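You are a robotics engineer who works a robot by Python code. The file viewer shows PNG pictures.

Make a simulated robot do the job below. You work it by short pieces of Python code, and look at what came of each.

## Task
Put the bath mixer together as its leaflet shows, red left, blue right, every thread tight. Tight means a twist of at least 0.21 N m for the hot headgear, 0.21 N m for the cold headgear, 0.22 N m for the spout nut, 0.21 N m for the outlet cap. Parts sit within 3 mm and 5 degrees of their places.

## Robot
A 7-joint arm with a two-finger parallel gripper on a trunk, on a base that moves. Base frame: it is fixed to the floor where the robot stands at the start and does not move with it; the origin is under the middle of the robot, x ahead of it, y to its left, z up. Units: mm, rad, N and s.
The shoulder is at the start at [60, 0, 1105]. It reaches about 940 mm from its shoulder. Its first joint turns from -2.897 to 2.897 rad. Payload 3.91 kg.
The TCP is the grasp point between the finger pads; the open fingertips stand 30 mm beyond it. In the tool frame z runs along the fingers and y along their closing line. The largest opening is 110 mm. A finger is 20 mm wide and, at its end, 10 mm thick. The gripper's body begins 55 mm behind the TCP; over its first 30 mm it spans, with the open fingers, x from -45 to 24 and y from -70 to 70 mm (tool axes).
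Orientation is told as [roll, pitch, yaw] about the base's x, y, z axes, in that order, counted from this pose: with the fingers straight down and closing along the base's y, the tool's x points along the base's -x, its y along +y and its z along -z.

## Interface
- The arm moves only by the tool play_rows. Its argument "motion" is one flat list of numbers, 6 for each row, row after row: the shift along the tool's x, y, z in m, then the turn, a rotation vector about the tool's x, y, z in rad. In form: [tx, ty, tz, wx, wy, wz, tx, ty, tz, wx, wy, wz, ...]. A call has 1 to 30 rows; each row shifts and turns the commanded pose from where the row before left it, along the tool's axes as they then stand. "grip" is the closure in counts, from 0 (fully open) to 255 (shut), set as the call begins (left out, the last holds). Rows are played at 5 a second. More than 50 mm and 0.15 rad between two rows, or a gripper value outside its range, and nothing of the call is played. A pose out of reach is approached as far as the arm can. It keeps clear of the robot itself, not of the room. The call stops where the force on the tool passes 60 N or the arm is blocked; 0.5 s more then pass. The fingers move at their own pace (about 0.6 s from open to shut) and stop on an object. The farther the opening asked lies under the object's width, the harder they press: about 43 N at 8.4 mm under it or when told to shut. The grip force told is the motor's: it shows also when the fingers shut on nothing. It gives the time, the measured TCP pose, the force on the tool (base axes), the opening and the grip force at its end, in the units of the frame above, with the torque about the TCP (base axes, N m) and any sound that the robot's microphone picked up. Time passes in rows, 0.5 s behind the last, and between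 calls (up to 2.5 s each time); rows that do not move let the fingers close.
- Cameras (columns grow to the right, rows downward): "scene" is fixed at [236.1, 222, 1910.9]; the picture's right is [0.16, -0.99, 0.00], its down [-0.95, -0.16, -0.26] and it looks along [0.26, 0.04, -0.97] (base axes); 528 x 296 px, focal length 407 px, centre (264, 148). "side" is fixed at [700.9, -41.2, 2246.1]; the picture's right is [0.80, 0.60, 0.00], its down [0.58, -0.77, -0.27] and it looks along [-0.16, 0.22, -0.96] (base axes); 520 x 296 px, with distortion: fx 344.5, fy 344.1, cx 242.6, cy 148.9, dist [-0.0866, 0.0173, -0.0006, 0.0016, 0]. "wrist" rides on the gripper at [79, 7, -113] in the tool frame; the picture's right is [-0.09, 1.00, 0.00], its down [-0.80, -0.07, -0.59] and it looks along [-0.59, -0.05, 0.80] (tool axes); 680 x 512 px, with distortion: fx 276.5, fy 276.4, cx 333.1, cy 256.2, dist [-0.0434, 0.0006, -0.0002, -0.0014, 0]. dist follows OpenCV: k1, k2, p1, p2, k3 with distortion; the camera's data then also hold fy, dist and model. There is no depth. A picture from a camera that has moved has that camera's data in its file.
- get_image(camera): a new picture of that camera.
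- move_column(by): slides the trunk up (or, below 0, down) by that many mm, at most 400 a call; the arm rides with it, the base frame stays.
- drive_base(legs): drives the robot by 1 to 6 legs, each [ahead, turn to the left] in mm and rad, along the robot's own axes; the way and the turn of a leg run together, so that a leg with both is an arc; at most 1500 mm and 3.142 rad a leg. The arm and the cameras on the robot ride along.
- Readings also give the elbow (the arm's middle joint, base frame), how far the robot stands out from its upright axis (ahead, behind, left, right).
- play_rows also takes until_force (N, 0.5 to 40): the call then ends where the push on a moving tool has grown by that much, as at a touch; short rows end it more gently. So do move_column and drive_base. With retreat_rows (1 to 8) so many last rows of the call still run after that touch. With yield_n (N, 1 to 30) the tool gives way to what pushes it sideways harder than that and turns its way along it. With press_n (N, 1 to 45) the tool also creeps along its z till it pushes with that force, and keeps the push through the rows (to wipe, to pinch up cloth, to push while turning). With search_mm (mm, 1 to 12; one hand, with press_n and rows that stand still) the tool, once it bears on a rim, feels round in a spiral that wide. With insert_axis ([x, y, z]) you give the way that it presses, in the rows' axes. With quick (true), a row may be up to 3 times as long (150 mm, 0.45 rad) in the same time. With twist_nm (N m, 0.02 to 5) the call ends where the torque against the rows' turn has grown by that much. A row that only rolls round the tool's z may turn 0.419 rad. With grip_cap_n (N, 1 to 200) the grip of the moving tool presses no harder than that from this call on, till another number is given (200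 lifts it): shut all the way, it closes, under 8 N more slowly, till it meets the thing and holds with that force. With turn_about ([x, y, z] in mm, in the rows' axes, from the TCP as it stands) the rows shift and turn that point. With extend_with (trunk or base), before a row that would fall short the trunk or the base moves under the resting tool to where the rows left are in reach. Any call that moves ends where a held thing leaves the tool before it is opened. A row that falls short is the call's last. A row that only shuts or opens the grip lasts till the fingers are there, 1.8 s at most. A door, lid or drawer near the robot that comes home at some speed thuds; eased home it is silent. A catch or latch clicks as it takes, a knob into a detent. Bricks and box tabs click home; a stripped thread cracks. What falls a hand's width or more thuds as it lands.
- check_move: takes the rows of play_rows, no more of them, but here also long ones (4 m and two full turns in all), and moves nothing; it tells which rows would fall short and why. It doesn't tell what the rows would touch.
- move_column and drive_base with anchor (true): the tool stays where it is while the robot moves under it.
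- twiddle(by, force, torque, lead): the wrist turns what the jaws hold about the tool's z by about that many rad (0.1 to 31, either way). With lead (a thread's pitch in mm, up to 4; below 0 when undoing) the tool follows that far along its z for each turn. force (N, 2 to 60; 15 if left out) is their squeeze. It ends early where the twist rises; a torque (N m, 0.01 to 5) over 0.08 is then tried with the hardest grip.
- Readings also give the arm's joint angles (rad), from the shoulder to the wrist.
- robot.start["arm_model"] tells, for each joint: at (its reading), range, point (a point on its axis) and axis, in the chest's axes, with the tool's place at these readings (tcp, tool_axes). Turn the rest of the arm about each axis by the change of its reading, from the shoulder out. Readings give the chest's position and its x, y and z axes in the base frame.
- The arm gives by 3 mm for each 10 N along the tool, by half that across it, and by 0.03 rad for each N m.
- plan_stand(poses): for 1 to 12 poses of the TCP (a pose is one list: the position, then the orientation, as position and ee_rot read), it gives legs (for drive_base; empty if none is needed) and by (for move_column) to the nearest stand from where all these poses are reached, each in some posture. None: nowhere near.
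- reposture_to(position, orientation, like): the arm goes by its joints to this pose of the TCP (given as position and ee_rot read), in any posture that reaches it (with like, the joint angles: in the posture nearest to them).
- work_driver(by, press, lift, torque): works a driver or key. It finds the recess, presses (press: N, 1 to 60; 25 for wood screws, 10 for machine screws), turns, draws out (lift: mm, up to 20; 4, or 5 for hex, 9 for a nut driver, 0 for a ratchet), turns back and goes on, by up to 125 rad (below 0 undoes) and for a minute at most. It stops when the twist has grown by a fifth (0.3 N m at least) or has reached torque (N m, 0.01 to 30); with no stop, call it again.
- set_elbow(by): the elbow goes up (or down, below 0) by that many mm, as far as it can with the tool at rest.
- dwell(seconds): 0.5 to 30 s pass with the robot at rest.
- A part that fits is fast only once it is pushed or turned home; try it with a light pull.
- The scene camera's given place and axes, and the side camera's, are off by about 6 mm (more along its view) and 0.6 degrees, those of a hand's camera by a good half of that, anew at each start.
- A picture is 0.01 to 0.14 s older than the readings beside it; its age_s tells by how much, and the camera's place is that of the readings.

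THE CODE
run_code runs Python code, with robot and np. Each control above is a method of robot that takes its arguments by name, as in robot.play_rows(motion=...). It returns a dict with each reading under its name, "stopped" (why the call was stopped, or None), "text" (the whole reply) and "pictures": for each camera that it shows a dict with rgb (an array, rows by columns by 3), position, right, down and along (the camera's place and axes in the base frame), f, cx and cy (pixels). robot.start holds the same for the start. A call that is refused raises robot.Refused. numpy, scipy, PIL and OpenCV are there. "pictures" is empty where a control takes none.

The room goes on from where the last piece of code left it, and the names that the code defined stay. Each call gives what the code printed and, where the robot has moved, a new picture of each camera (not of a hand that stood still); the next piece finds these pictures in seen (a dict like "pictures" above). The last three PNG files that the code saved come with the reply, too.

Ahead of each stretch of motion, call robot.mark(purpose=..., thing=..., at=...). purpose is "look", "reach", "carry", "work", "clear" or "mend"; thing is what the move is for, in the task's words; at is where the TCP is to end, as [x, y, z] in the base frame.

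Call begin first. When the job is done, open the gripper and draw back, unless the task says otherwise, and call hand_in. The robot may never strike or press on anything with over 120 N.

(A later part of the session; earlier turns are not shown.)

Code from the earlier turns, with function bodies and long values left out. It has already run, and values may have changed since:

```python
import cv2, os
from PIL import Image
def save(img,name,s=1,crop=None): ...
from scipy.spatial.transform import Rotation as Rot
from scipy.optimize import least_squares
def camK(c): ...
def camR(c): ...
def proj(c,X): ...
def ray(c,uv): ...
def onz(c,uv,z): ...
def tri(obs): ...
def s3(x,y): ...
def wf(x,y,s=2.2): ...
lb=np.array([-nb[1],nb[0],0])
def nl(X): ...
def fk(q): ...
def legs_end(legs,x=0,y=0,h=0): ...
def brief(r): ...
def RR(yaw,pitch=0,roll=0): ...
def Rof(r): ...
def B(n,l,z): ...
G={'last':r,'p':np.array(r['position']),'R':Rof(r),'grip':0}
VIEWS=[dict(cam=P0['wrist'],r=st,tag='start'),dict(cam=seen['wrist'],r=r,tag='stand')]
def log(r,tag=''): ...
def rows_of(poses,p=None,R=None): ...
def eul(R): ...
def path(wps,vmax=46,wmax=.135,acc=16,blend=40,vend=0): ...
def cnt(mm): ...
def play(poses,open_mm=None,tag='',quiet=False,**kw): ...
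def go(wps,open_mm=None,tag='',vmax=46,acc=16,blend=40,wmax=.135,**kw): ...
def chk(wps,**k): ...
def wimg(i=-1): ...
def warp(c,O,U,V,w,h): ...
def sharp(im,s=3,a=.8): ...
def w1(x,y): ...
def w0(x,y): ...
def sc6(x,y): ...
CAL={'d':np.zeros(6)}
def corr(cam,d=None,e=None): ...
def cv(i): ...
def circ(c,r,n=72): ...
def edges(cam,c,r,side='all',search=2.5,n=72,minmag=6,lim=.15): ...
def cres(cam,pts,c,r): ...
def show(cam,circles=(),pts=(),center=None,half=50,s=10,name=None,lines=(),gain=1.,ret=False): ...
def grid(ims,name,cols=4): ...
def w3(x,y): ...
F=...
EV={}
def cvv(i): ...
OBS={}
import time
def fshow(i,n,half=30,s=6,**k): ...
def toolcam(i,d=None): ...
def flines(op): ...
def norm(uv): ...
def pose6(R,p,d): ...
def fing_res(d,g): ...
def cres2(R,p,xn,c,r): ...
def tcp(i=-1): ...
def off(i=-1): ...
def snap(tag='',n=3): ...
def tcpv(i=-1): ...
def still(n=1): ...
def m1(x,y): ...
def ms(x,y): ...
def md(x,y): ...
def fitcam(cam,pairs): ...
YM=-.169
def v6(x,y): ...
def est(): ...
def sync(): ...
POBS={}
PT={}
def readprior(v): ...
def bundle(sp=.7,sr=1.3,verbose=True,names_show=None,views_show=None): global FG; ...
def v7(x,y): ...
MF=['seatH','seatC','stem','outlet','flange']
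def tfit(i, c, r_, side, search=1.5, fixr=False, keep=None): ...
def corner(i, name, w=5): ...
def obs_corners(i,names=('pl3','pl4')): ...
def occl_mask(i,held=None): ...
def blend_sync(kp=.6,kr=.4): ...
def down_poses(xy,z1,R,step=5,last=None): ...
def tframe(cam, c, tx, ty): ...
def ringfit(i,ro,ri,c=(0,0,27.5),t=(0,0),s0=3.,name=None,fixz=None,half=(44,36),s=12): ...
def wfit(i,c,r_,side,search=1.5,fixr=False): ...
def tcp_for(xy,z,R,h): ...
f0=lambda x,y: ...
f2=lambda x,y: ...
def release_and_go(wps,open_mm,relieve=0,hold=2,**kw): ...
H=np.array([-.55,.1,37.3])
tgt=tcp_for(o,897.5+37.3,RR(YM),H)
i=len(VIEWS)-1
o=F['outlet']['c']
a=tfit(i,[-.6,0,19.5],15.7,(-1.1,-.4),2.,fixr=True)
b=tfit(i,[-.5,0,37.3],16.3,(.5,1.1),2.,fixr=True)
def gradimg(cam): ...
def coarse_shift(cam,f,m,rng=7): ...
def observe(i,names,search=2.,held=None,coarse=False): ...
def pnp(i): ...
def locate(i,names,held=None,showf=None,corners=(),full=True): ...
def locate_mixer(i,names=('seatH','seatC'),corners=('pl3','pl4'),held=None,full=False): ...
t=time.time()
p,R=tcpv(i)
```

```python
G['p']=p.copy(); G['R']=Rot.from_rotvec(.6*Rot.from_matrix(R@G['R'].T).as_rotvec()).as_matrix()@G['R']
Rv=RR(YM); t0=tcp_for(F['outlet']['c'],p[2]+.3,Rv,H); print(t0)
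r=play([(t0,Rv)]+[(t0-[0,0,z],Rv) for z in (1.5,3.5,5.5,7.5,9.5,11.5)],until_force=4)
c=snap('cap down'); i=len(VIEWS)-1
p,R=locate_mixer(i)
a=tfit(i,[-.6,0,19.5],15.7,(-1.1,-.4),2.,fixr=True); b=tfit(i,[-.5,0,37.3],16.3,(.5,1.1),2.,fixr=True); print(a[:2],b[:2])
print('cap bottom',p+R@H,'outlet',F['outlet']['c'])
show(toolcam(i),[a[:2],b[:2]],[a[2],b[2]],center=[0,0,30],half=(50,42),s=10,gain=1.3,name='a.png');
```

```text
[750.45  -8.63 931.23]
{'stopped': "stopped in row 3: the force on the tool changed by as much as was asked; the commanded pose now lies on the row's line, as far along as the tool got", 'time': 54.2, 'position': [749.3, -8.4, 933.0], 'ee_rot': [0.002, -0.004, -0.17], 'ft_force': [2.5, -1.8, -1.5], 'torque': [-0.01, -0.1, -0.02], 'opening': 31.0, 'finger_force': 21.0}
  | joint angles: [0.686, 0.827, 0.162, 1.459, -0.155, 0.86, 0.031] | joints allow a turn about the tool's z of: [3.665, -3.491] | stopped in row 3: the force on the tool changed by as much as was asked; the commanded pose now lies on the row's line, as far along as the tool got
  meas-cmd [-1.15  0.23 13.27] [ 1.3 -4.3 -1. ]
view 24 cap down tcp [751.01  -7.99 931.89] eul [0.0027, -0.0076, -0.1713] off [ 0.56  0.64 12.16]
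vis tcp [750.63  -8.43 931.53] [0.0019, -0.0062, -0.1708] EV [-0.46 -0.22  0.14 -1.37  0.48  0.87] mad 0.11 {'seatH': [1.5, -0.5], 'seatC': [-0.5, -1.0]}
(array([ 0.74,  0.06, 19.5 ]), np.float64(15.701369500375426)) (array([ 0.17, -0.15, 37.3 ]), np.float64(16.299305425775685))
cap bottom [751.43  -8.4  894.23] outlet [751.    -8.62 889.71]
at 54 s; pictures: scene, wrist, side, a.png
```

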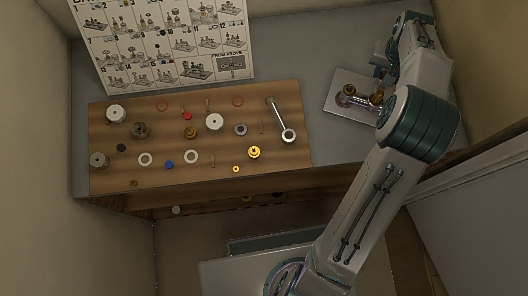

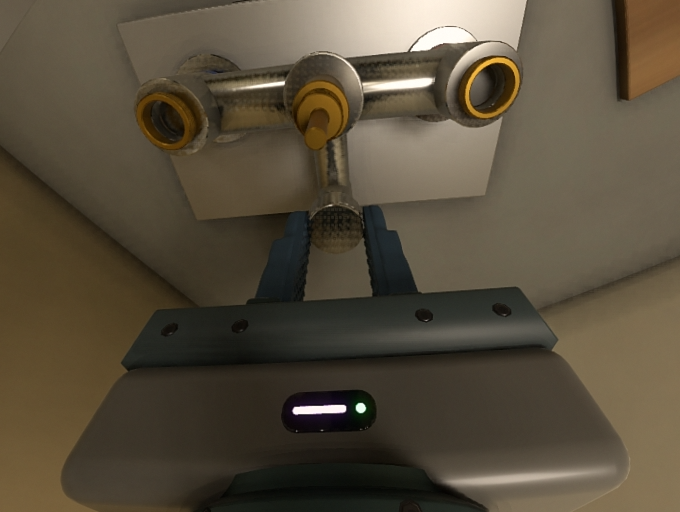

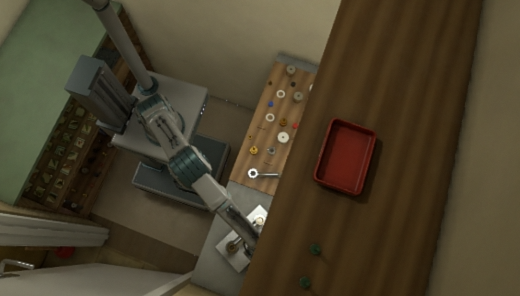

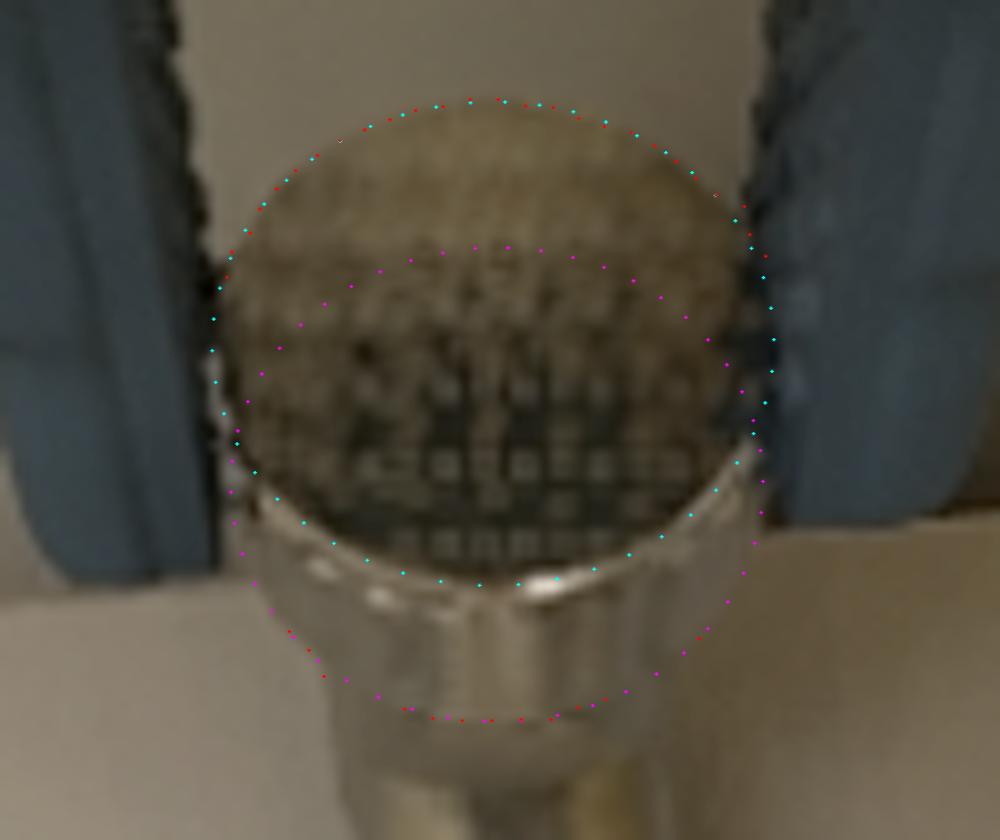

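```python
G['p']=p.copy()
robot.mark(purpose='work',thing='seat the outlet cap on its thread',at=[750.6,-8.6,925])
r=play(still(3),press_n=8,search_mm=2)
print(r['text'])
c=snap('cap search'); i=len(VIEWS)-1
p,R=locate_mixer(i)
a=tfit(i,[.3,0,19.5],15.7,(-1.1,-.4),2.,fixr=True); b=tfit(i,[0,0,37.3],16.3,(.5,1.1),2.,fixr=True); print(a[:2],b[:2])
print('cap bottom',p+R@H,'outlet',F['outlet']['c'])
show(toolcam(i),[a[:2],b[:2]],[a[2],b[2]],center=[0,0,30],half=(50,42),s=10,gain=1.3,name='a.png');
```

```text
{'stopped': None, 'time': 71.1, 'position': [750.5, -9.3, 930.6], 'ee_rot': [0.0, -0.008, -0.192], 'ft_force': [3.4, 1.1, 6.9], 'torque': [0.06, -0.11, 0.04], 'opening': 30.9, 'finger_force': 20.5}
  | mean force: [2.22, -0.11, 7.18] | joint angles: [0.67, 0.829, 0.138, 1.459, -0.134, 0.853, 0.035] | joints allow a turn about the tool's z of: [3.665, -3.491] | the tool went since the first touch: [-0.1, 0.0, 0.0]
  meas-cmd [-0.13 -0.87 -0.93] [ -1.4  -7.9 -23. ]
time: 71.1
position: [750.5, -9.3, 930.6]
ee_rot: [0.0, -0.008, -0.192]
ft_force: [3.4, 1.1, 6.9]
mean force: [2.22, -0.11, 7.18]
torque: [0.06, -0.11, 0.04]
opening: 30.9
finger_force: 20.5
joint angles: [0.67, 0.829, 0.138, 1.459, -0.134, 0.853, 0.035]
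elbow: [464.5, 40.7, 1334.9]
joints allow a turn about the tool's z of: [3.665, -3.491]
the tool went since the first touch: [-0.1, 0.0, 0.0]
trunk travel left (down, up): [-551.0, 59.0]
robot x, y, heading: [118.7, 114.4, 0.332]
stands out: [615.0, 257.0, 258.0, 387.0]
chest position: [115.6, 116.7, 1105.4]
chest axes: [[0.945, 0.327, 0.0001], [-0.327, 0.945, -0.0002], [-0.0001, 0.0001, 1.0]]
view 25 cap search tcp [751.7   -8.43 930.33] eul [0.0003, -0.0092, -0.1912] off [ 1.07  0.01 -1.2 ]
vis tcp [750.76  -8.56 929.85] [0.0003, -0.0089, -0.1898] EV [-0.49 -0.93 -0.14 -0.33 -0.79  1.09] mad 0.13 {'seatH': [0.5, 2.0], 'seatC': [0.0, 0.5]}
(array([ 0.47, -0.11, 19.5 ]), np.float64(15.701887174049567)) (array([ 0.05, -0.05, 37.3 ]), np.float64(16.29855166356731))
cap bottom [751.64  -8.62 892.56] outlet [751.    -8.62 889.71]
at 71 s; pictures: scene, wrist, side, a.png
```

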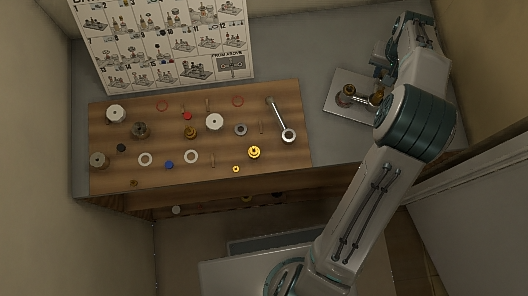

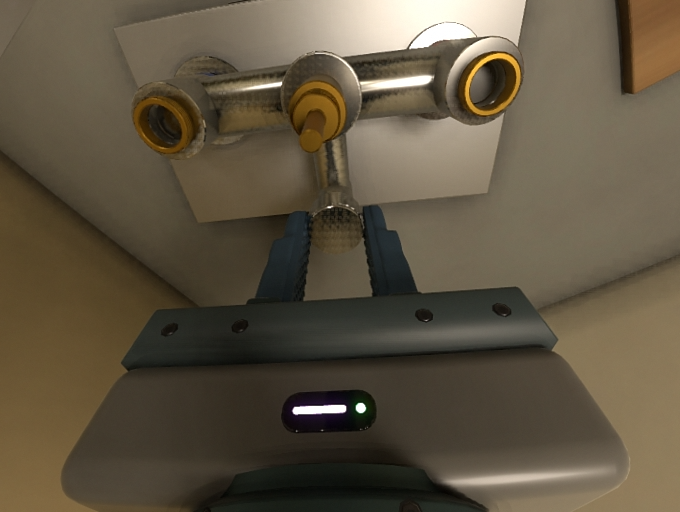

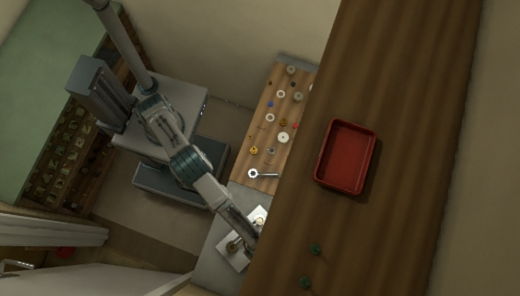

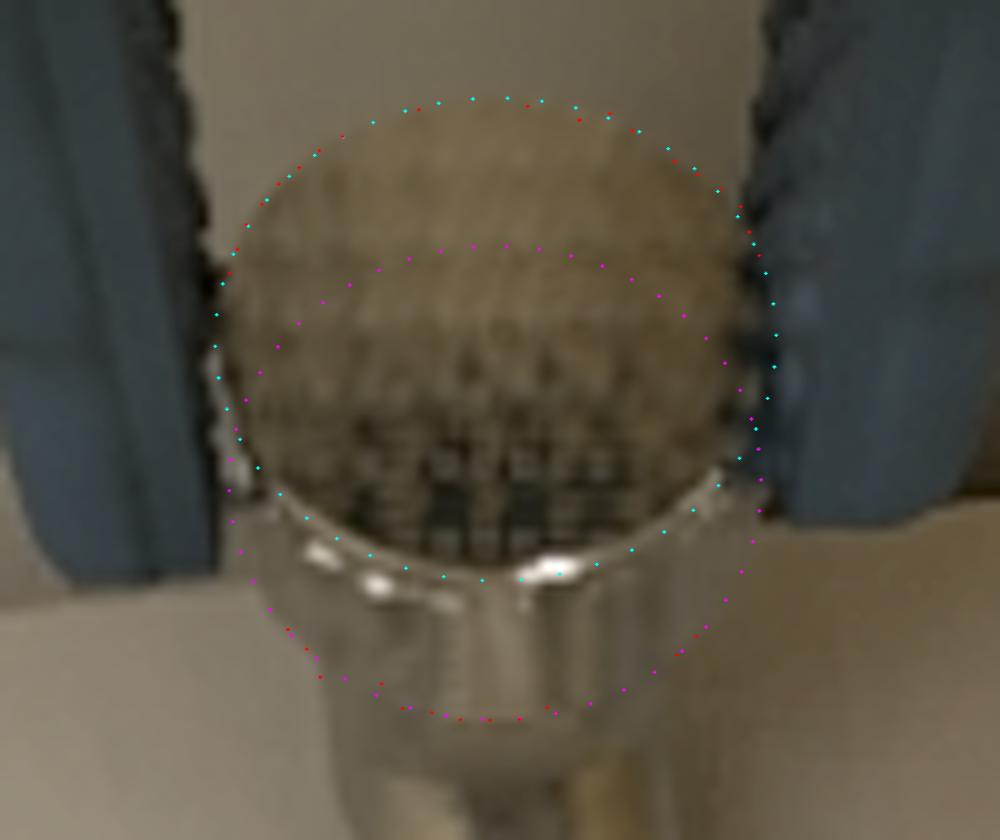

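```python
robot.mark(purpose='work',thing='screw the outlet cap tight',at=[750.8,-8.6,922])
r=robot.twiddle(by=6.3,force=15,torque=.32,lead=2.0); log(r); print(r['text'])
G['p']=np.array(r['position']);G['R']=Rof(r)
c=snap('cap turn1'); i=len(VIEWS)-1
p,R=locate_mixer(i); o=F['outlet']['c']
show(cvv(i),[(np.r_[o[:2],910],15.7),(np.r_[o[:2],892],16.3)],center=np.r_[o[:2],900],half=(50,42),s=10,gain=1.3,name='a.png');
```

```text
time: 88.7
position: [750.5, -8.1, 929.0]
ee_rot: [-0.002, 0.004, 2.951]
ft_force: [0.1, 0.3, 0.4]
mean force: [-0.22, -0.24, -0.52]
torque: [0.04, -0.03, 0.0]
opening: 47.9
finger_force: 0.0
joint angles: [0.162, 0.946, -0.686, 1.457, 0.672, 0.976, 2.639]
elbow: [497.8, 168.5, 1304.4]
trunk travel left (down, up): [-551.0, 59.0]
robot x, y, heading: [118.7, 114.4, 0.332]
stands out: [648.0, 257.0, 258.0, 395.0]
chest position: [115.9, 117.5, 1106.2]
chest axes: [[0.9449, 0.3275, -0.0001], [-0.3275, 0.9449, 0.0], [0.0001, 0.0, 1.0]]
fingers rolled: 6.301
strokes: 3
view 26 cap turn1 tcp [749.42  -7.21 929.37] eul [-0.0005, 0.003, 2.9525] off [-1.08  0.89  0.37]
vis tcp [750.69  -7.94 928.63] [-0.0005, 0.0041, 2.9515] EV [ 0.45 -1.43 -0.24 -1.1   0.72 -0.74] mad 0.03 {'seatH': [0.0, 0.0], 'seatC': [0.0, 0.0]}
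at 89 s; pictures: scene, wrist, side, a.png
```

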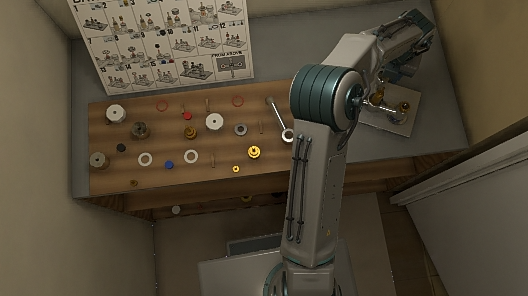

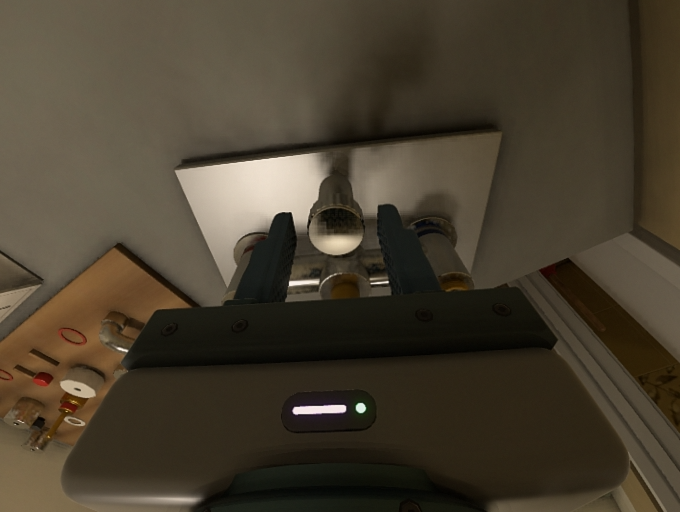

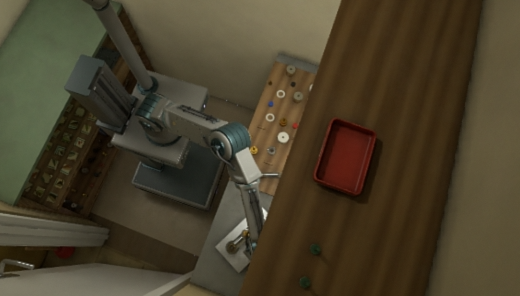

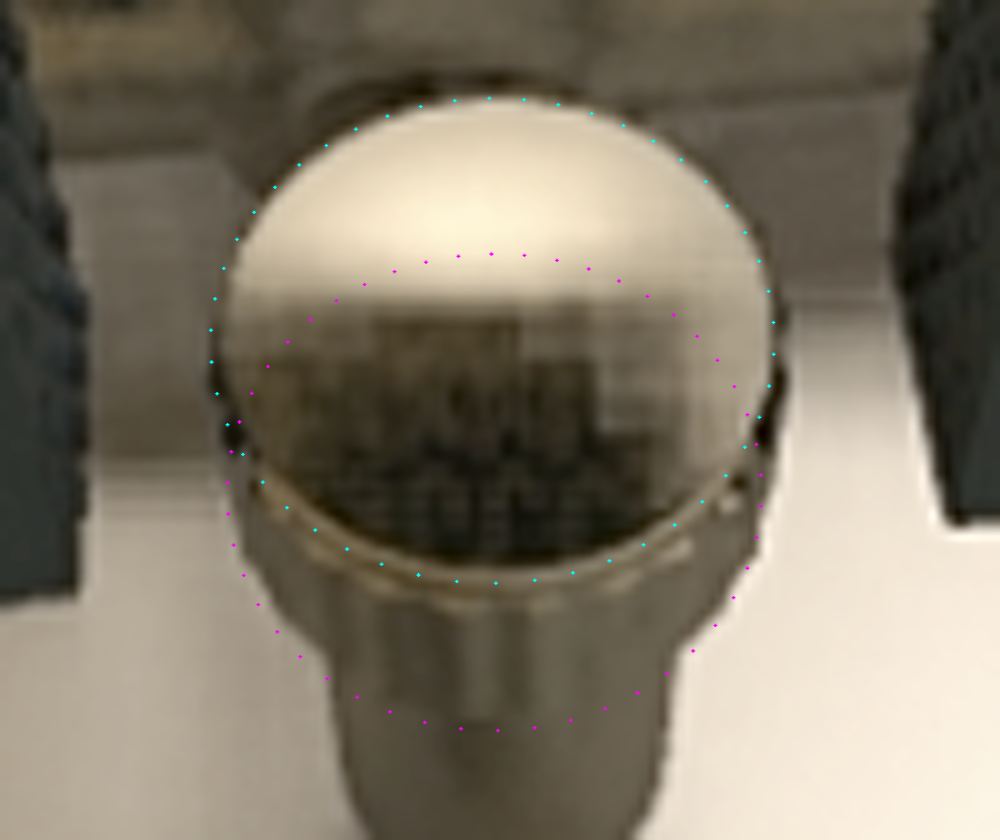

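```python
OBS.pop((26,'seatH',0),None)
for k in [k for k in OBS if k[0] in (26,) ]: OBS.pop(k)
bundle(names_show=['seatH','outlet'],views_show=[23,24,25,26])
print({k:v for k,v in G['res'].items() if k[0]==26})
for i_ in (23,24,25,26):
    for z in (908,910,912):
        a=wfit(i_,[751,-8.6,z],15.7,'all',2.); print(i_,z,a[0],round(a[1],2),len(a[2]))
im=VIEWS[26]['cam']['rgb'][::-1,::-1].copy(); save(im,'a.png',4,(170,200,520,420))
```

```text
cal [-1.14 -1.25 -1.49 -1.4   2.76  0.08] +- [0.19 0.28 0.38 0.96 0.81 0.79] finger [ 9.2   0.88 29.95] rms 1.06
 view 23 [-1.35  0.32  0.58 -1.35 -0.86  0.14] mad px 0.15
 view 24 [-0.42 -0.15 -0.02 -1.27  0.45  0.79] mad px 0.118
 view 25 [-0.44 -0.85 -0.29 -0.33 -0.71  1.06] mad px 0.13
 view 26 [ 0.49 -0.99 -0.02 -0.7   0.8  -1.04] mad px 0.106
  seatH [700.07  76.12 906.79] [11.83 10.  ] +- [0.27 0.25 0.61]
  outlet [750.67  -8.48 890.28] [12.14  8.04] +- [0.36 0.24 0.72]
{(26, 'pl3'): array([-0.02,  0.15]), (26, 'pl4'): array([ 0.06, -0.59])}
23 908 [751.45  -8.42 908.  ] 14.9 35
23 910 [750.46  -8.51 910.  ] 14.98 24
23 912 [751.14  -8.51 912.  ] 15.61 30
24 908 [752.57  -8.7  908.  ] 16.11 37
24 910 [751.39  -8.4  910.  ] 15.88 37
24 912 [750.2   -8.11 912.  ] 15.64 37
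25 908 [752.26  -8.83 908.  ] 15.69 31
25 910 [751.06  -8.5  910.  ] 15.46 31
25 912 [749.87  -8.18 912.  ] 15.22 31
26 908 [751.27  -9.05 908.  ] 15.43 56
26 910 [750.28  -8.12 910.  ] 15.33 60
26 912 [751.45  -8.44 912.  ] 15.1 60
at 89 s; pictures: a.png
```

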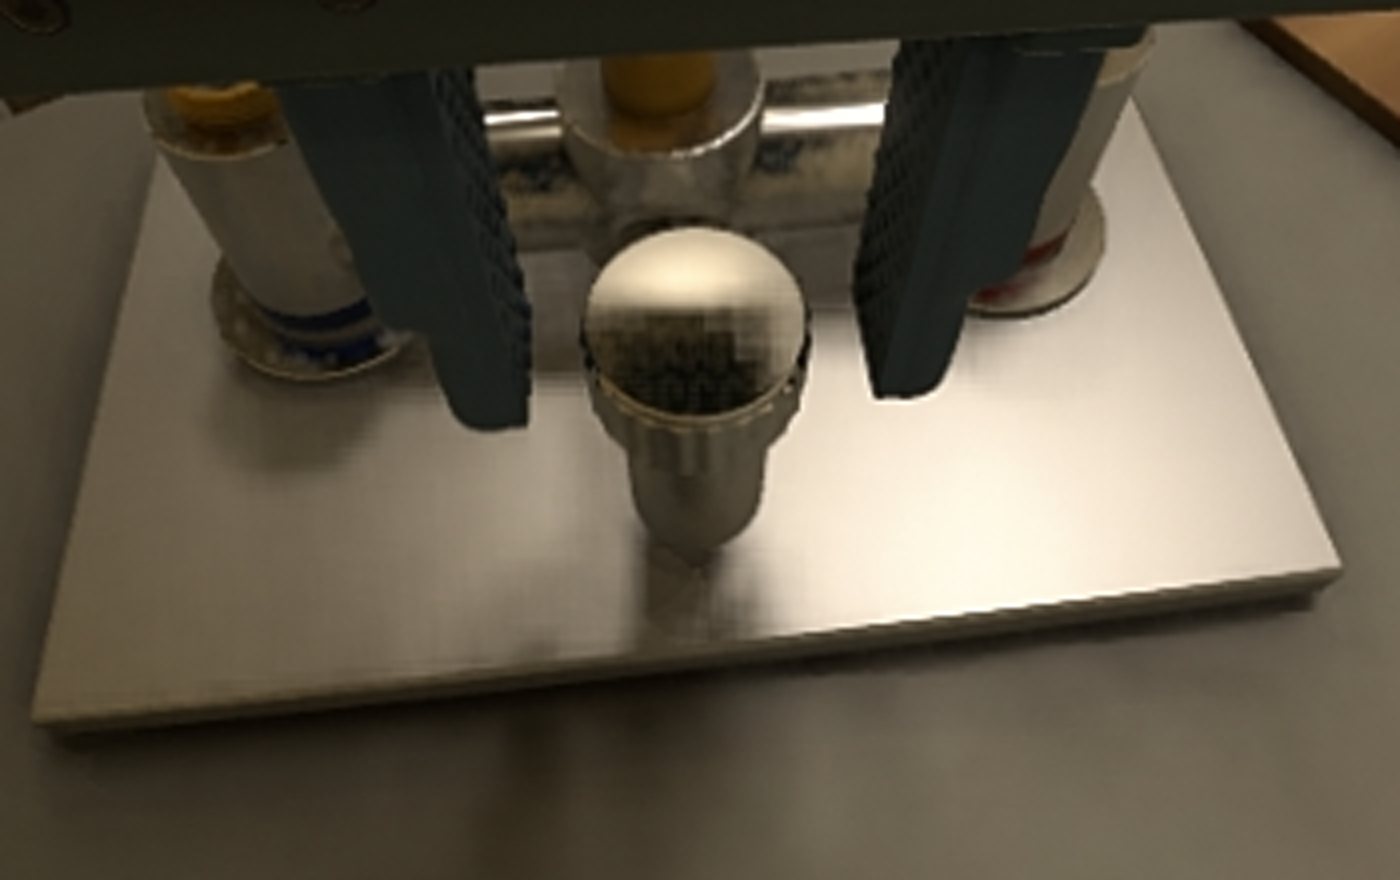

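```python
a_=B(926.2,346.7,1064.); b_=B(862.2,346.7,945.8); up=(a_-b_)/np.linalg.norm(a_-b_); c2=cvv(2)
def leaf(l0,u0,w,h,s):
    O=b_+lb*(l0-346.7)+up*u0
    return warp(c2,O,-lb/s,-up/s,int(w*s),int(h*s))
full=leaf(540,190,450,330,3); Image.fromarray(full).save('a.png')
def enh(im): 
    x=sharp(im,9,1.0).astype(float); return np.clip((x-20)*1.3,0,255).astype(np.uint8)
Image.fromarray(enh(leaf(455,100,140,75,11))).save('b.png')
Image.fromarray(enh(leaf(322,100,140,75,11))).save('c.png')
```

```text
at 89 s; pictures: a.png, b.png, c.png
```

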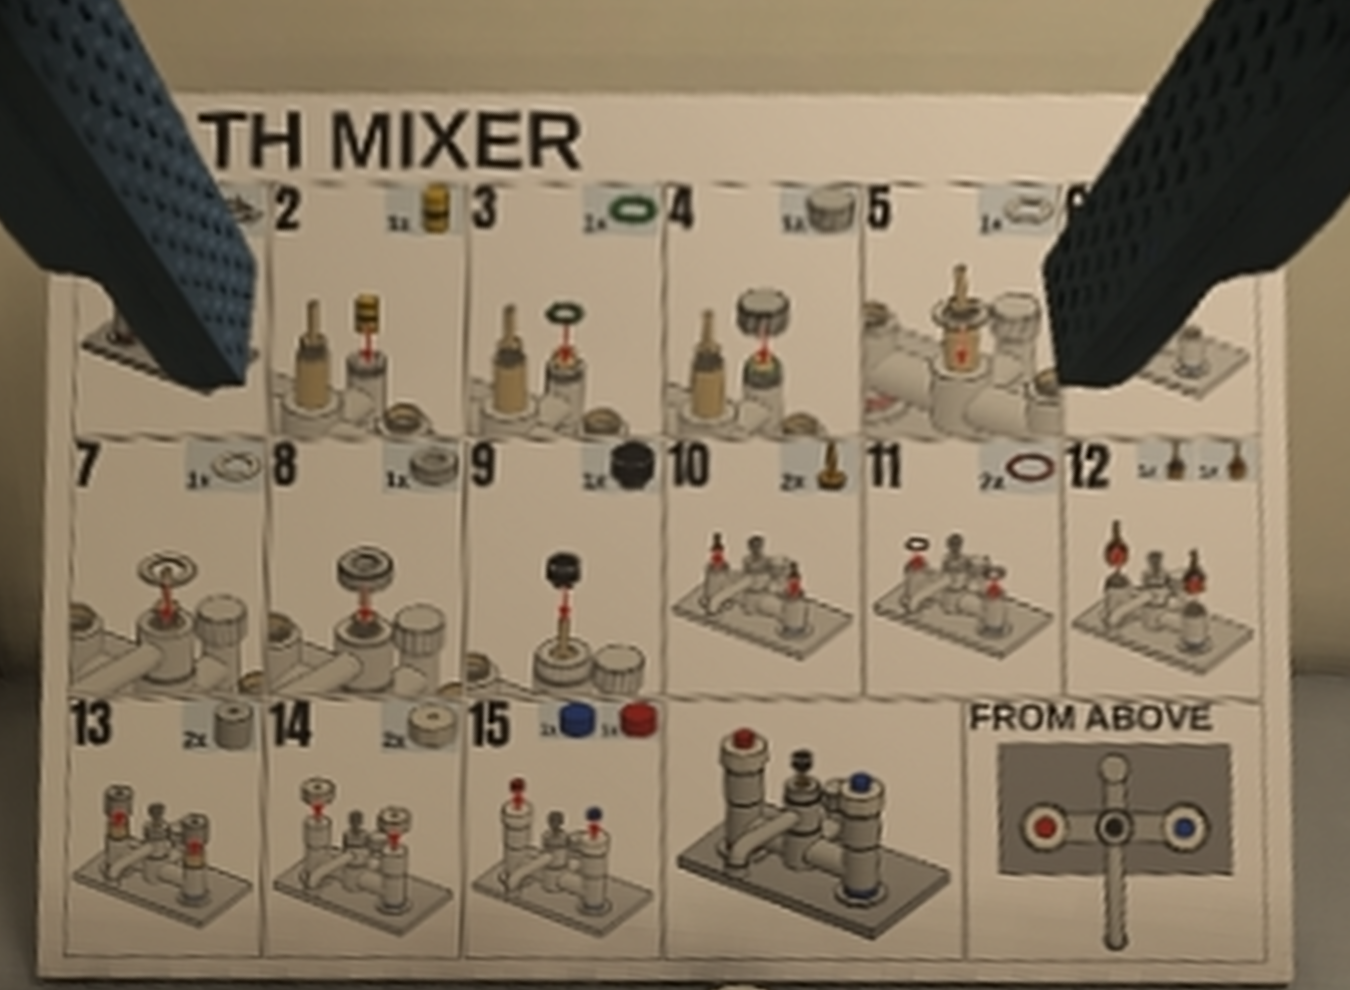

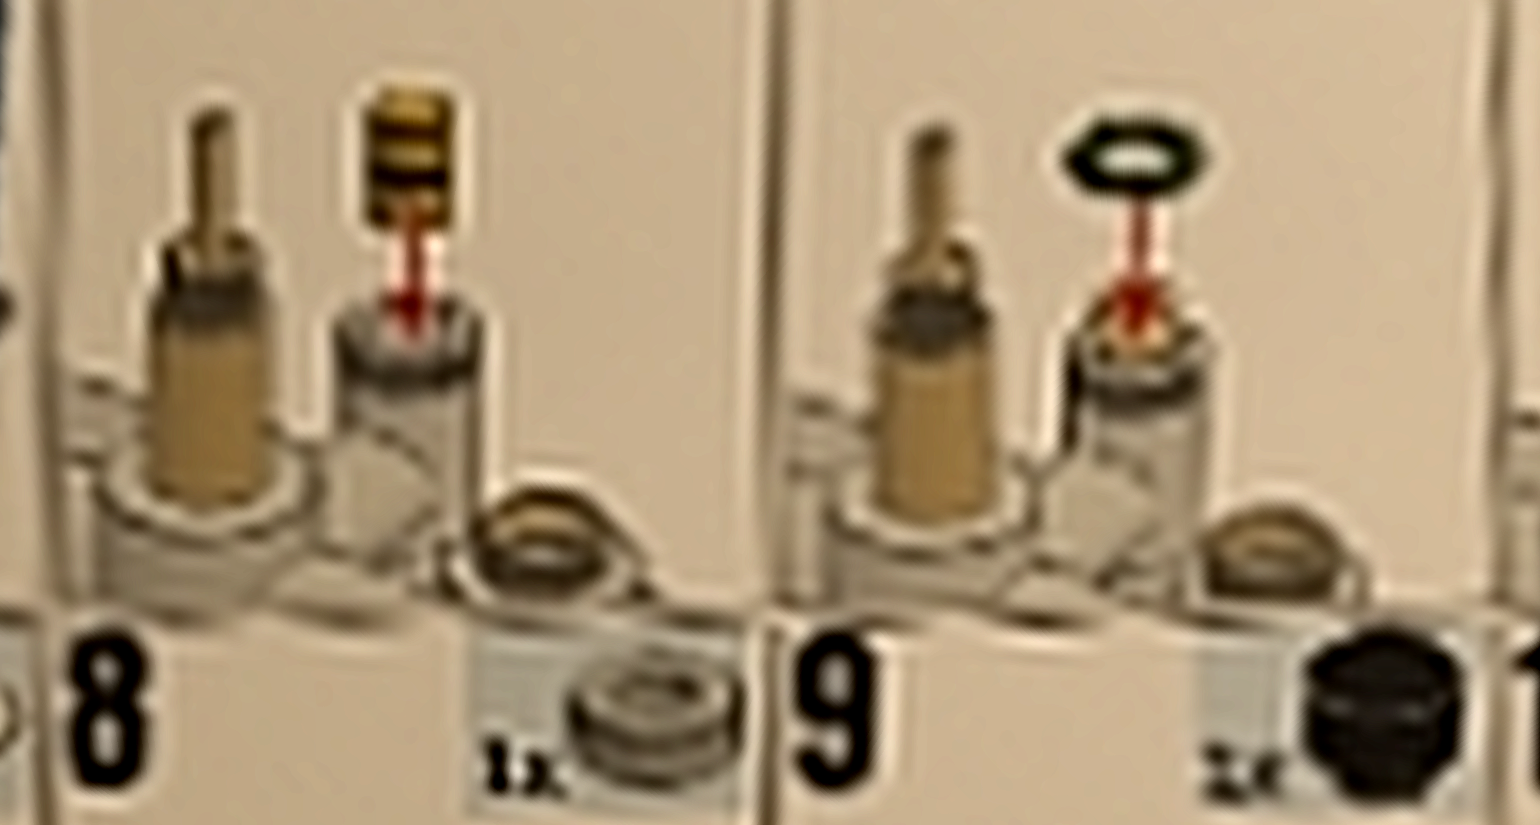

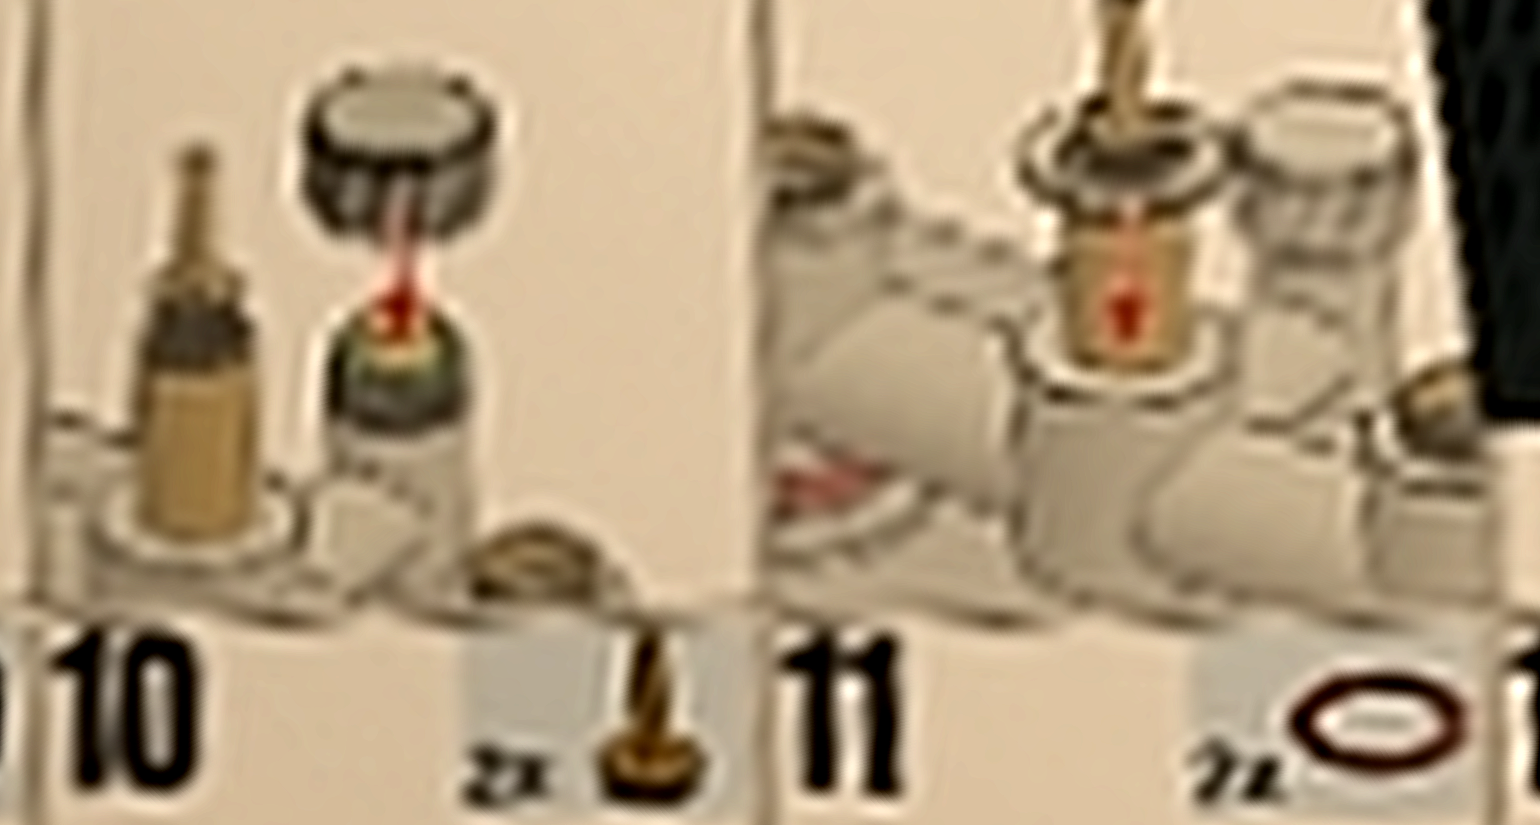

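```python
def spin_rows(ang,wmax=.41,acc=.16):
    n=1
    while True:
        k=np.arange(n); v=np.minimum(np.minimum(wmax,acc*(k+1)),acc*(n-k))
        if v.sum()>=abs(ang): break
        n+=1
    return v*ang/v.sum()
def spin(ang,open_mm=None,wmax=.41,acc=.16,pre=0,post=0,steps=None,**kw):
    st_=[0.]*pre+list(spin_rows(ang,wmax,acc) if steps is None else steps)+[0.]*post
    if open_mm is not None: kw['grip']=cnt(open_mm)
    r=robot.play_rows(motion=[x for w in st_ for x in (0,0,0,0,0,float(w))],**kw); log(r)
    G['R']=G['R']@Rot.from_rotvec([0,0,sum(st_)]).as_matrix(); brief(r); return r
p,R=tcpv(26); G['p']=p.copy(); G['R']=RR(eul(R)[2])
r=spin(-(2*np.pi+YM-2.9515))
c=snap('cap front'); i=len(VIEWS)-1
p,R=locate_mixer(i); o=F['outlet']['c']
for z in (909,911): a=wfit(i,[750.7,-8.5,z],15.7,'all',2.); print(z,a[0],round(a[1],2),len(a[2]))
im1=show(cvv(i),[(np.r_[o[:2],910.7],15.7),(np.r_[o[:2],892.9],16.3)],center=np.r_[o[:2],900],half=(42,42),s=9,gain=1.3)
Image.fromarray(im1).save('a.png')
```

```text
{'stopped': None, 'time': 91.1, 'position': [750.3, -8.2, 930.8], 'ee_rot': [0.003, -0.003, -0.163], 'ft_force': [-0.2, -0.3, -0.3], 'torque': [0.01, 0.02, 0.03], 'opening': 47.9, 'finger_force': 0.0}
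  | joint angles: [0.597, 0.827, 0.023, 1.457, -0.019, 0.853, -0.072] | joints allow a turn about the tool's z of: [3.665, -3.491]
view 27 cap front tcp [749.57  -8.58 929.42] eul [0.0014, -0.0041, -0.1624] off [-0.61 -0.76  0.67]
vis tcp [750.33  -8.85 929.31] [0.0013, -0.004, -0.1627] EV [-0.05  0.6   0.56 -0.08  0.19 -0.12] mad 0.13 {'seatH': [1.5, -1.5], 'seatC': [-0.5, -2.0]}
909 [750.83  -8.39 909.  ] 15.49 48
911 [749.63  -8.1  911.  ] 15.25 49
at 91 s; pictures: scene, wrist, side, a.png
```

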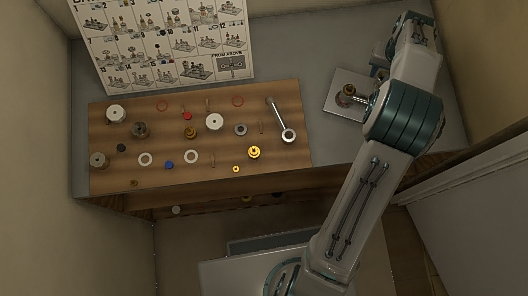

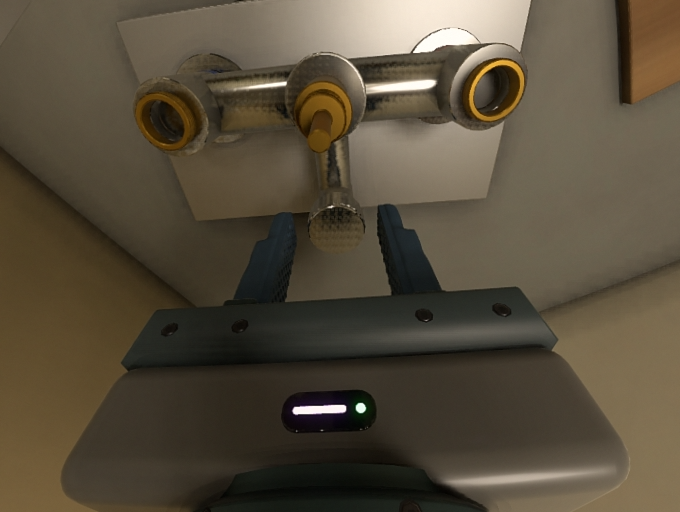

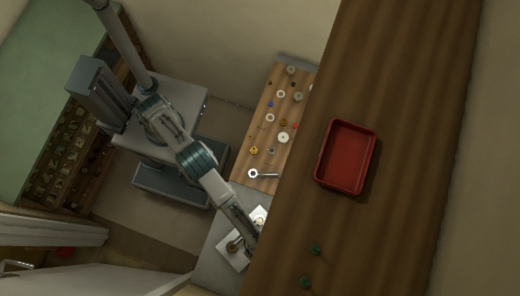

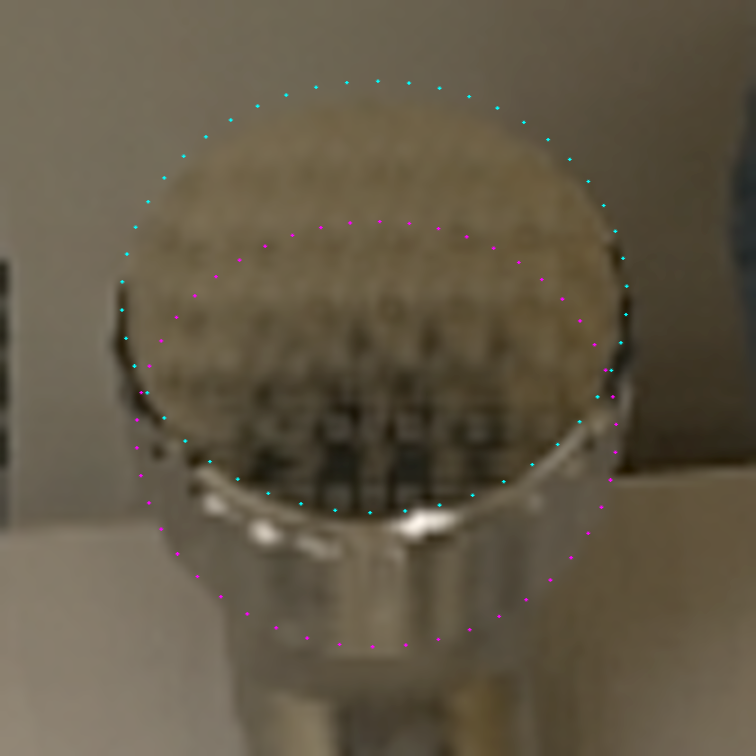

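```python
G['p']=p.copy()
r=play([(np.array([750.4,-8.4,928.3]),G['R'])],open_mm=0,grip_cap_n=20)
r=play([(G['p']+[0,0,2.],G['R'])]*3)
```

```text
{'stopped': None, 'time': 92.2, 'position': [749.2, -8.2, 929.0], 'ee_rot': [0.004, -0.003, -0.163], 'ft_force': [0.2, -0.1, -0.3], 'torque': [-0.13, -0.02, -0.01], 'opening': 31.3, 'finger_force': 12.2}
  | joint angles: [0.597, 0.829, 0.023, 1.459, -0.017, 0.852, -0.072] | joints allow a turn about the tool's z of: [3.665, -3.491]
  meas-cmd [-1.2  0.2  0.7] [ 3.4 -3.6  6.3]
{'stopped': None, 'time': 92.9, 'position': [749.2, -8.1, 929.0], 'ee_rot': [0.003, -0.003, -0.163], 'ft_force': [-0.4, -0.5, -2.7], 'torque': [-0.01, -0.04, -0.04], 'opening': 31.3, 'finger_force': 16.9}
  | mean force: [-0.2, -0.56, -2.16] | joint angles: [0.595, 0.829, 0.021, 1.459, -0.019, 0.852, -0.07] | joints allow a turn about the tool's z of: [3.665, -3.491]
  meas-cmd [-1.2  0.3 -1.3] [ 2.5 -3.5  6.3]
at 93 s; pictures: scene, wrist, side
```

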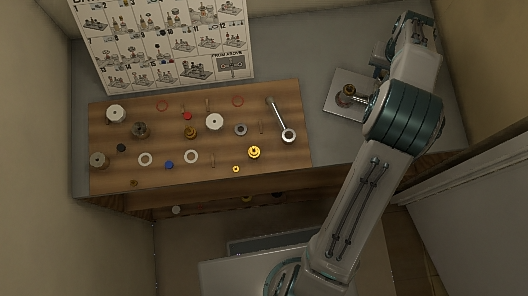

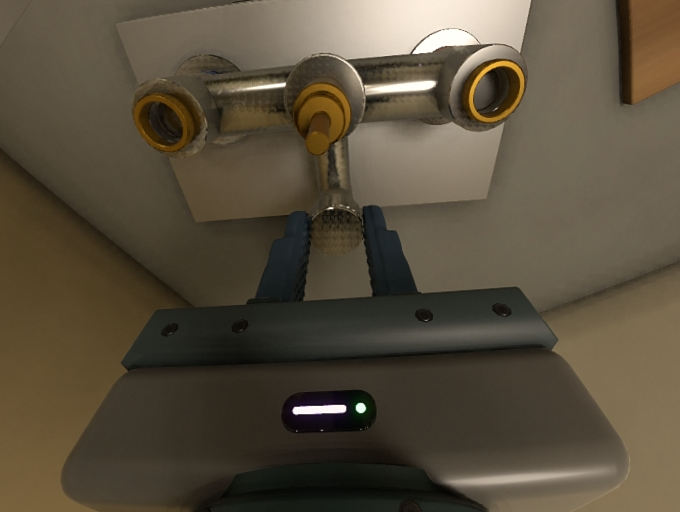

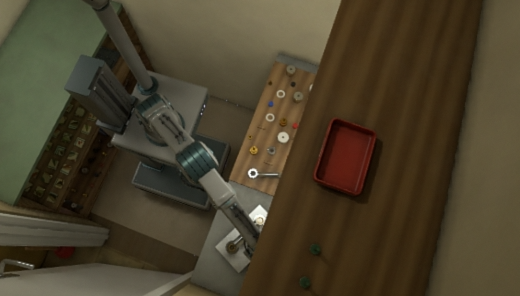

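```python
r=spin(3.1,press_n=3,twist_nm=.12,grip_cap_n=13)
c=snap('cap s2'); i=len(VIEWS)-1
p,R=locate_mixer(i,names=[])
for z in (909,): a=wfit(i,[750.3,-8.5,z],15.4,'all',2.); print(z,a[0],round(a[1],2),len(a[2]))
```

```text
{'stopped': None, 'time': 95.4, 'position': [750.6, -10.0, 927.9], 'ee_rot': [0.005, 0.005, 3.015], 'ft_force': [-1.2, -1.0, 2.4], 'torque': [0.02, 0.02, 0.06], 'opening': 31.3, 'finger_force': 13.2}
  | joint angles: [0.154, 0.955, -0.702, 1.456, 0.684, 0.979, 2.569] | joints allow a turn about the tool's z of: [0.524, -6.283]
view 28 cap s2 tcp [750.59  -8.15 926.77] eul [0.0038, 0.0051, 3.0144] off [ 0.19  0.25 -3.53]
vis tcp [750.47  -8.06 927.41] [0.0035, 0.0049, 3.0144] EV [-0.02  0.45 -0.43  0.26  0.26  0.19] mad 0.03 {}
909 [750.44  -8.22 909.  ] 15.28 38
at 95 s; pictures: scene, wrist, side
```

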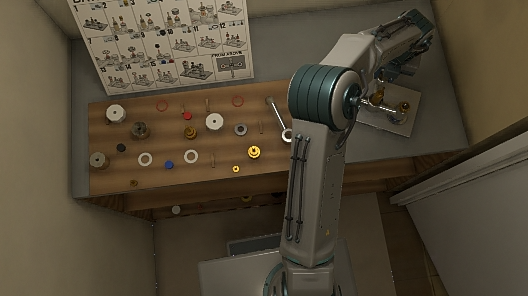

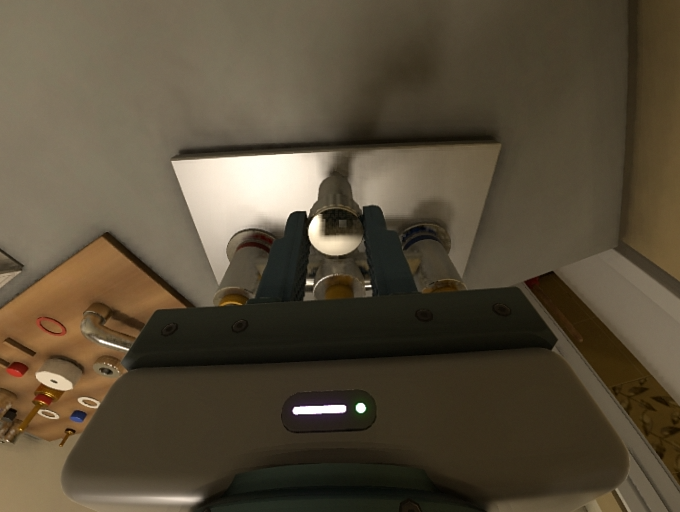

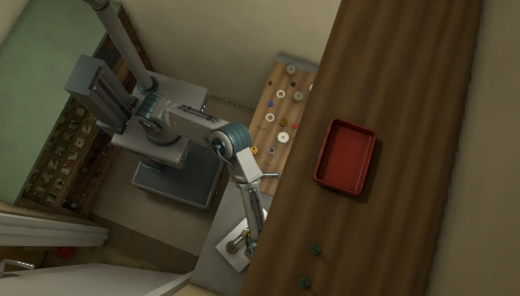

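```python
def stroke(back,fwd,open_mm,grip=13,twist=.12,press=3):
    r=spin(-back,open_mm=open_mm,pre=1)
    r=robot.play_rows(motion=[0.]*6,grip=255,grip_cap_n=grip); log(r); print('grip',r['opening'],r['finger_force'],r['ft_force'],r['torque'],r['position'])
    return spin(fwd,press_n=press,twist_nm=twist)
r=stroke(5.9,5.9,41)
c=snap('cap s3'); i=len(VIEWS)-1
p,R=locate_mixer(i,names=[])
for z in (906,): a=wfit(i,[750.3,-8.5,z],15.4,'all',2.); print(z,a[0],round(a[1],2),len(a[2]))
```

```text
{'stopped': None, 'time': 99.7, 'position': [750.2, -8.9, 927.4], 'ee_rot': [-0.002, 0.005, 2.638], 'ft_force': [0.3, 0.4, 0.3], 'torque': [0.0, -0.01, -0.02], 'opening': 41.1, 'finger_force': 0.0}
  | joint angles: [0.976, 0.932, 0.642, 1.459, -0.63, 0.956, -2.466] | joints allow a turn about the tool's z of: [6.283, -0.698]
grip 31.4 10.4 [-0.6, 0.7, 1.0] [0.0, -0.01, 0.03] [750.3, -8.5, 927.3]
{'stopped': None, 'time': 105.0, 'position': [750.0, -8.1, 925.4], 'ee_rot': [-0.002, 0.007, 3.016], 'ft_force': [2.0, 0.8, 2.9], 'torque': [0.03, -0.01, 0.01], 'opening': 31.4, 'finger_force': 12.8}
  | joint angles: [0.143, 0.967, -0.724, 1.461, 0.719, 0.984, 2.545] | joints allow a turn about the tool's z of: [0.524, -6.283]
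view 29 cap s3 tcp [749.89  -8.35 924.99] eul [-0.0015, 0.0066, 3.0166] off [-0.51  0.05 -5.31]
vis tcp [750.51  -8.05 924.25] [-0.0018, 0.0073, 3.0159] EV [-0.33 -0.79  0.28 -0.67  0.67 -0.38] mad 0.09 {}
906 [749.5   -7.85 906.  ] 15.55 38
at 105 s; pictures: scene, wrist, side
```

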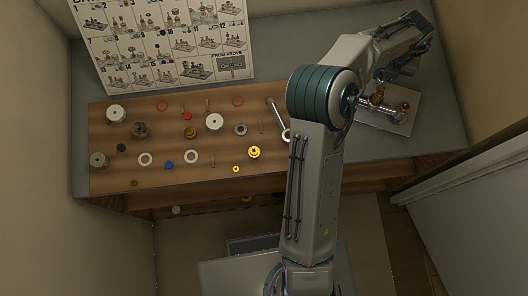

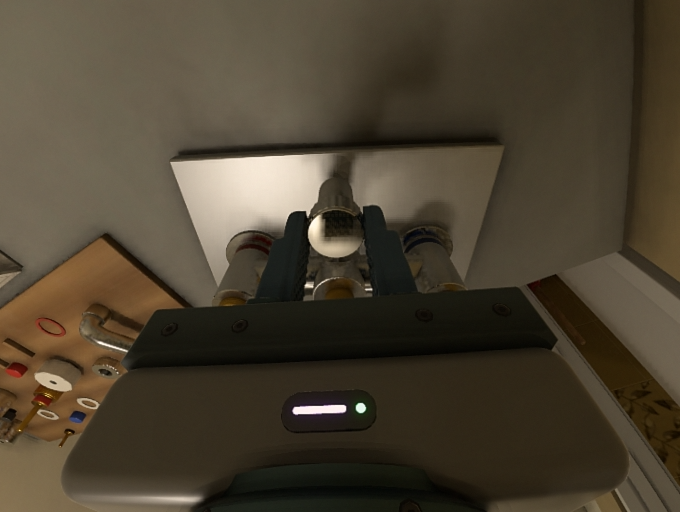

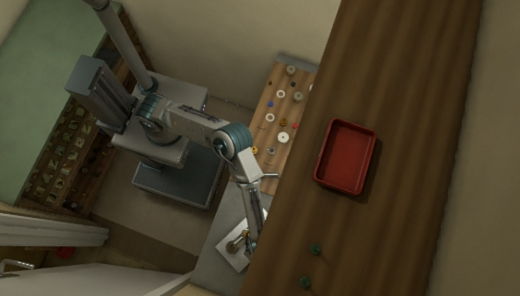

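```python
def stroke(back,fwd,open_mm,grip=13,twist=.12,press=3,lift=1.):
    rows=[0,0,-lift/1000,0,0,0]+[x for w in spin_rows(-back) for x in (0,0,0,0,0,float(w))]
    r=robot.play_rows(motion=rows,grip=cnt(open_mm)); log(r); G['R']=G['R']@Rot.from_rotvec([0,0,-back]).as_matrix()
    if r['stopped']: brief(r); return r
    r=robot.play_rows(motion=[0.]*6,grip=255,grip_cap_n=grip); log(r); print('grip',r['opening'],r['finger_force'],r['ft_force'],r['torque'],r['position'],r['ee_rot'])
    return spin(fwd,press_n=press,twist_nm=twist)
for k in range(2):
    r=stroke(5.9,5.9,41)
    if r['stopped']: break
c=snap('cap s4'); i=len(VIEWS)-1
p,R=locate_mixer(i,names=['seatH','seatC'] if abs(r['ee_rot'][2])<1.5 else [])
for z in (904,): a=wfit(i,[750.3,-8.5,z],15.4,'all',2.); print(z,a[0],round(a[1],2),len(a[2]))
```

```text
grip 31.6 13.0 [0.6, 0.1, 0.6] [0.1, -0.04, 0.01] [750.4, -7.2, 923.8] [-0.001, 0.006, 2.632]
{'stopped': None, 'time': 114.3, 'position': [751.4, -8.8, 922.9], 'ee_rot': [0.0, 0.009, 3.012], 'ft_force': [-1.1, 2.8, 2.0], 'torque': [0.19, 0.04, 0.02], 'opening': 31.6, 'finger_force': 13.3}
  | joint angles: [0.127, 0.983, -0.754, 1.459, 0.749, 0.993, 2.534] | joints allow a turn about the tool's z of: [0.698, -6.283]
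grip 31.6 12.4 [3.1, 0.0, 0.7] [-0.07, 0.03, -0.01] [750.9, -9.1, 922.1] [-0.004, 0.007, 2.637]
{'stopped': 'stopped in row 11: the torque grew by the amount asked; the commanded pose is now the measured one', 'time': 122.3, 'position': [751.7, -8.7, 920.6], 'ee_rot': [0.004, -0.004, -0.803], 'ft_force': [-0.1, 0.1, 0.3], 'torque': [0.04, 0.0, -0.04], 'opening': 31.7, 'finger_force': 11.1}
  | joint angles: [0.436, 0.855, -0.229, 1.457, 0.23, 0.85, 0.398] | joints allow a turn about the tool's z of: [3.142, -4.189] | stopped in row 11: the torque grew by the amount asked; the commanded pose is now the measured one
view 30 cap s4 tcp [750.79  -9.38 920.08] eul [0.0025, -0.0037, -0.8039] off [  0.39  -0.98 -10.22]
no corner 30 pl3
vis tcp [750.65  -8.44 919.7 ] [0.0017, -0.0043, -0.803] EV [ 0.49 -0.97 -0.19  0.65  0.07  1.21] mad 0.2 {'seatH': [0.0, 2.5], 'seatC': [0.0, 1.0]}
904 [751.21  -8.73 904.  ] 15.58 37
at 122 s; pictures: scene, wrist, side
```

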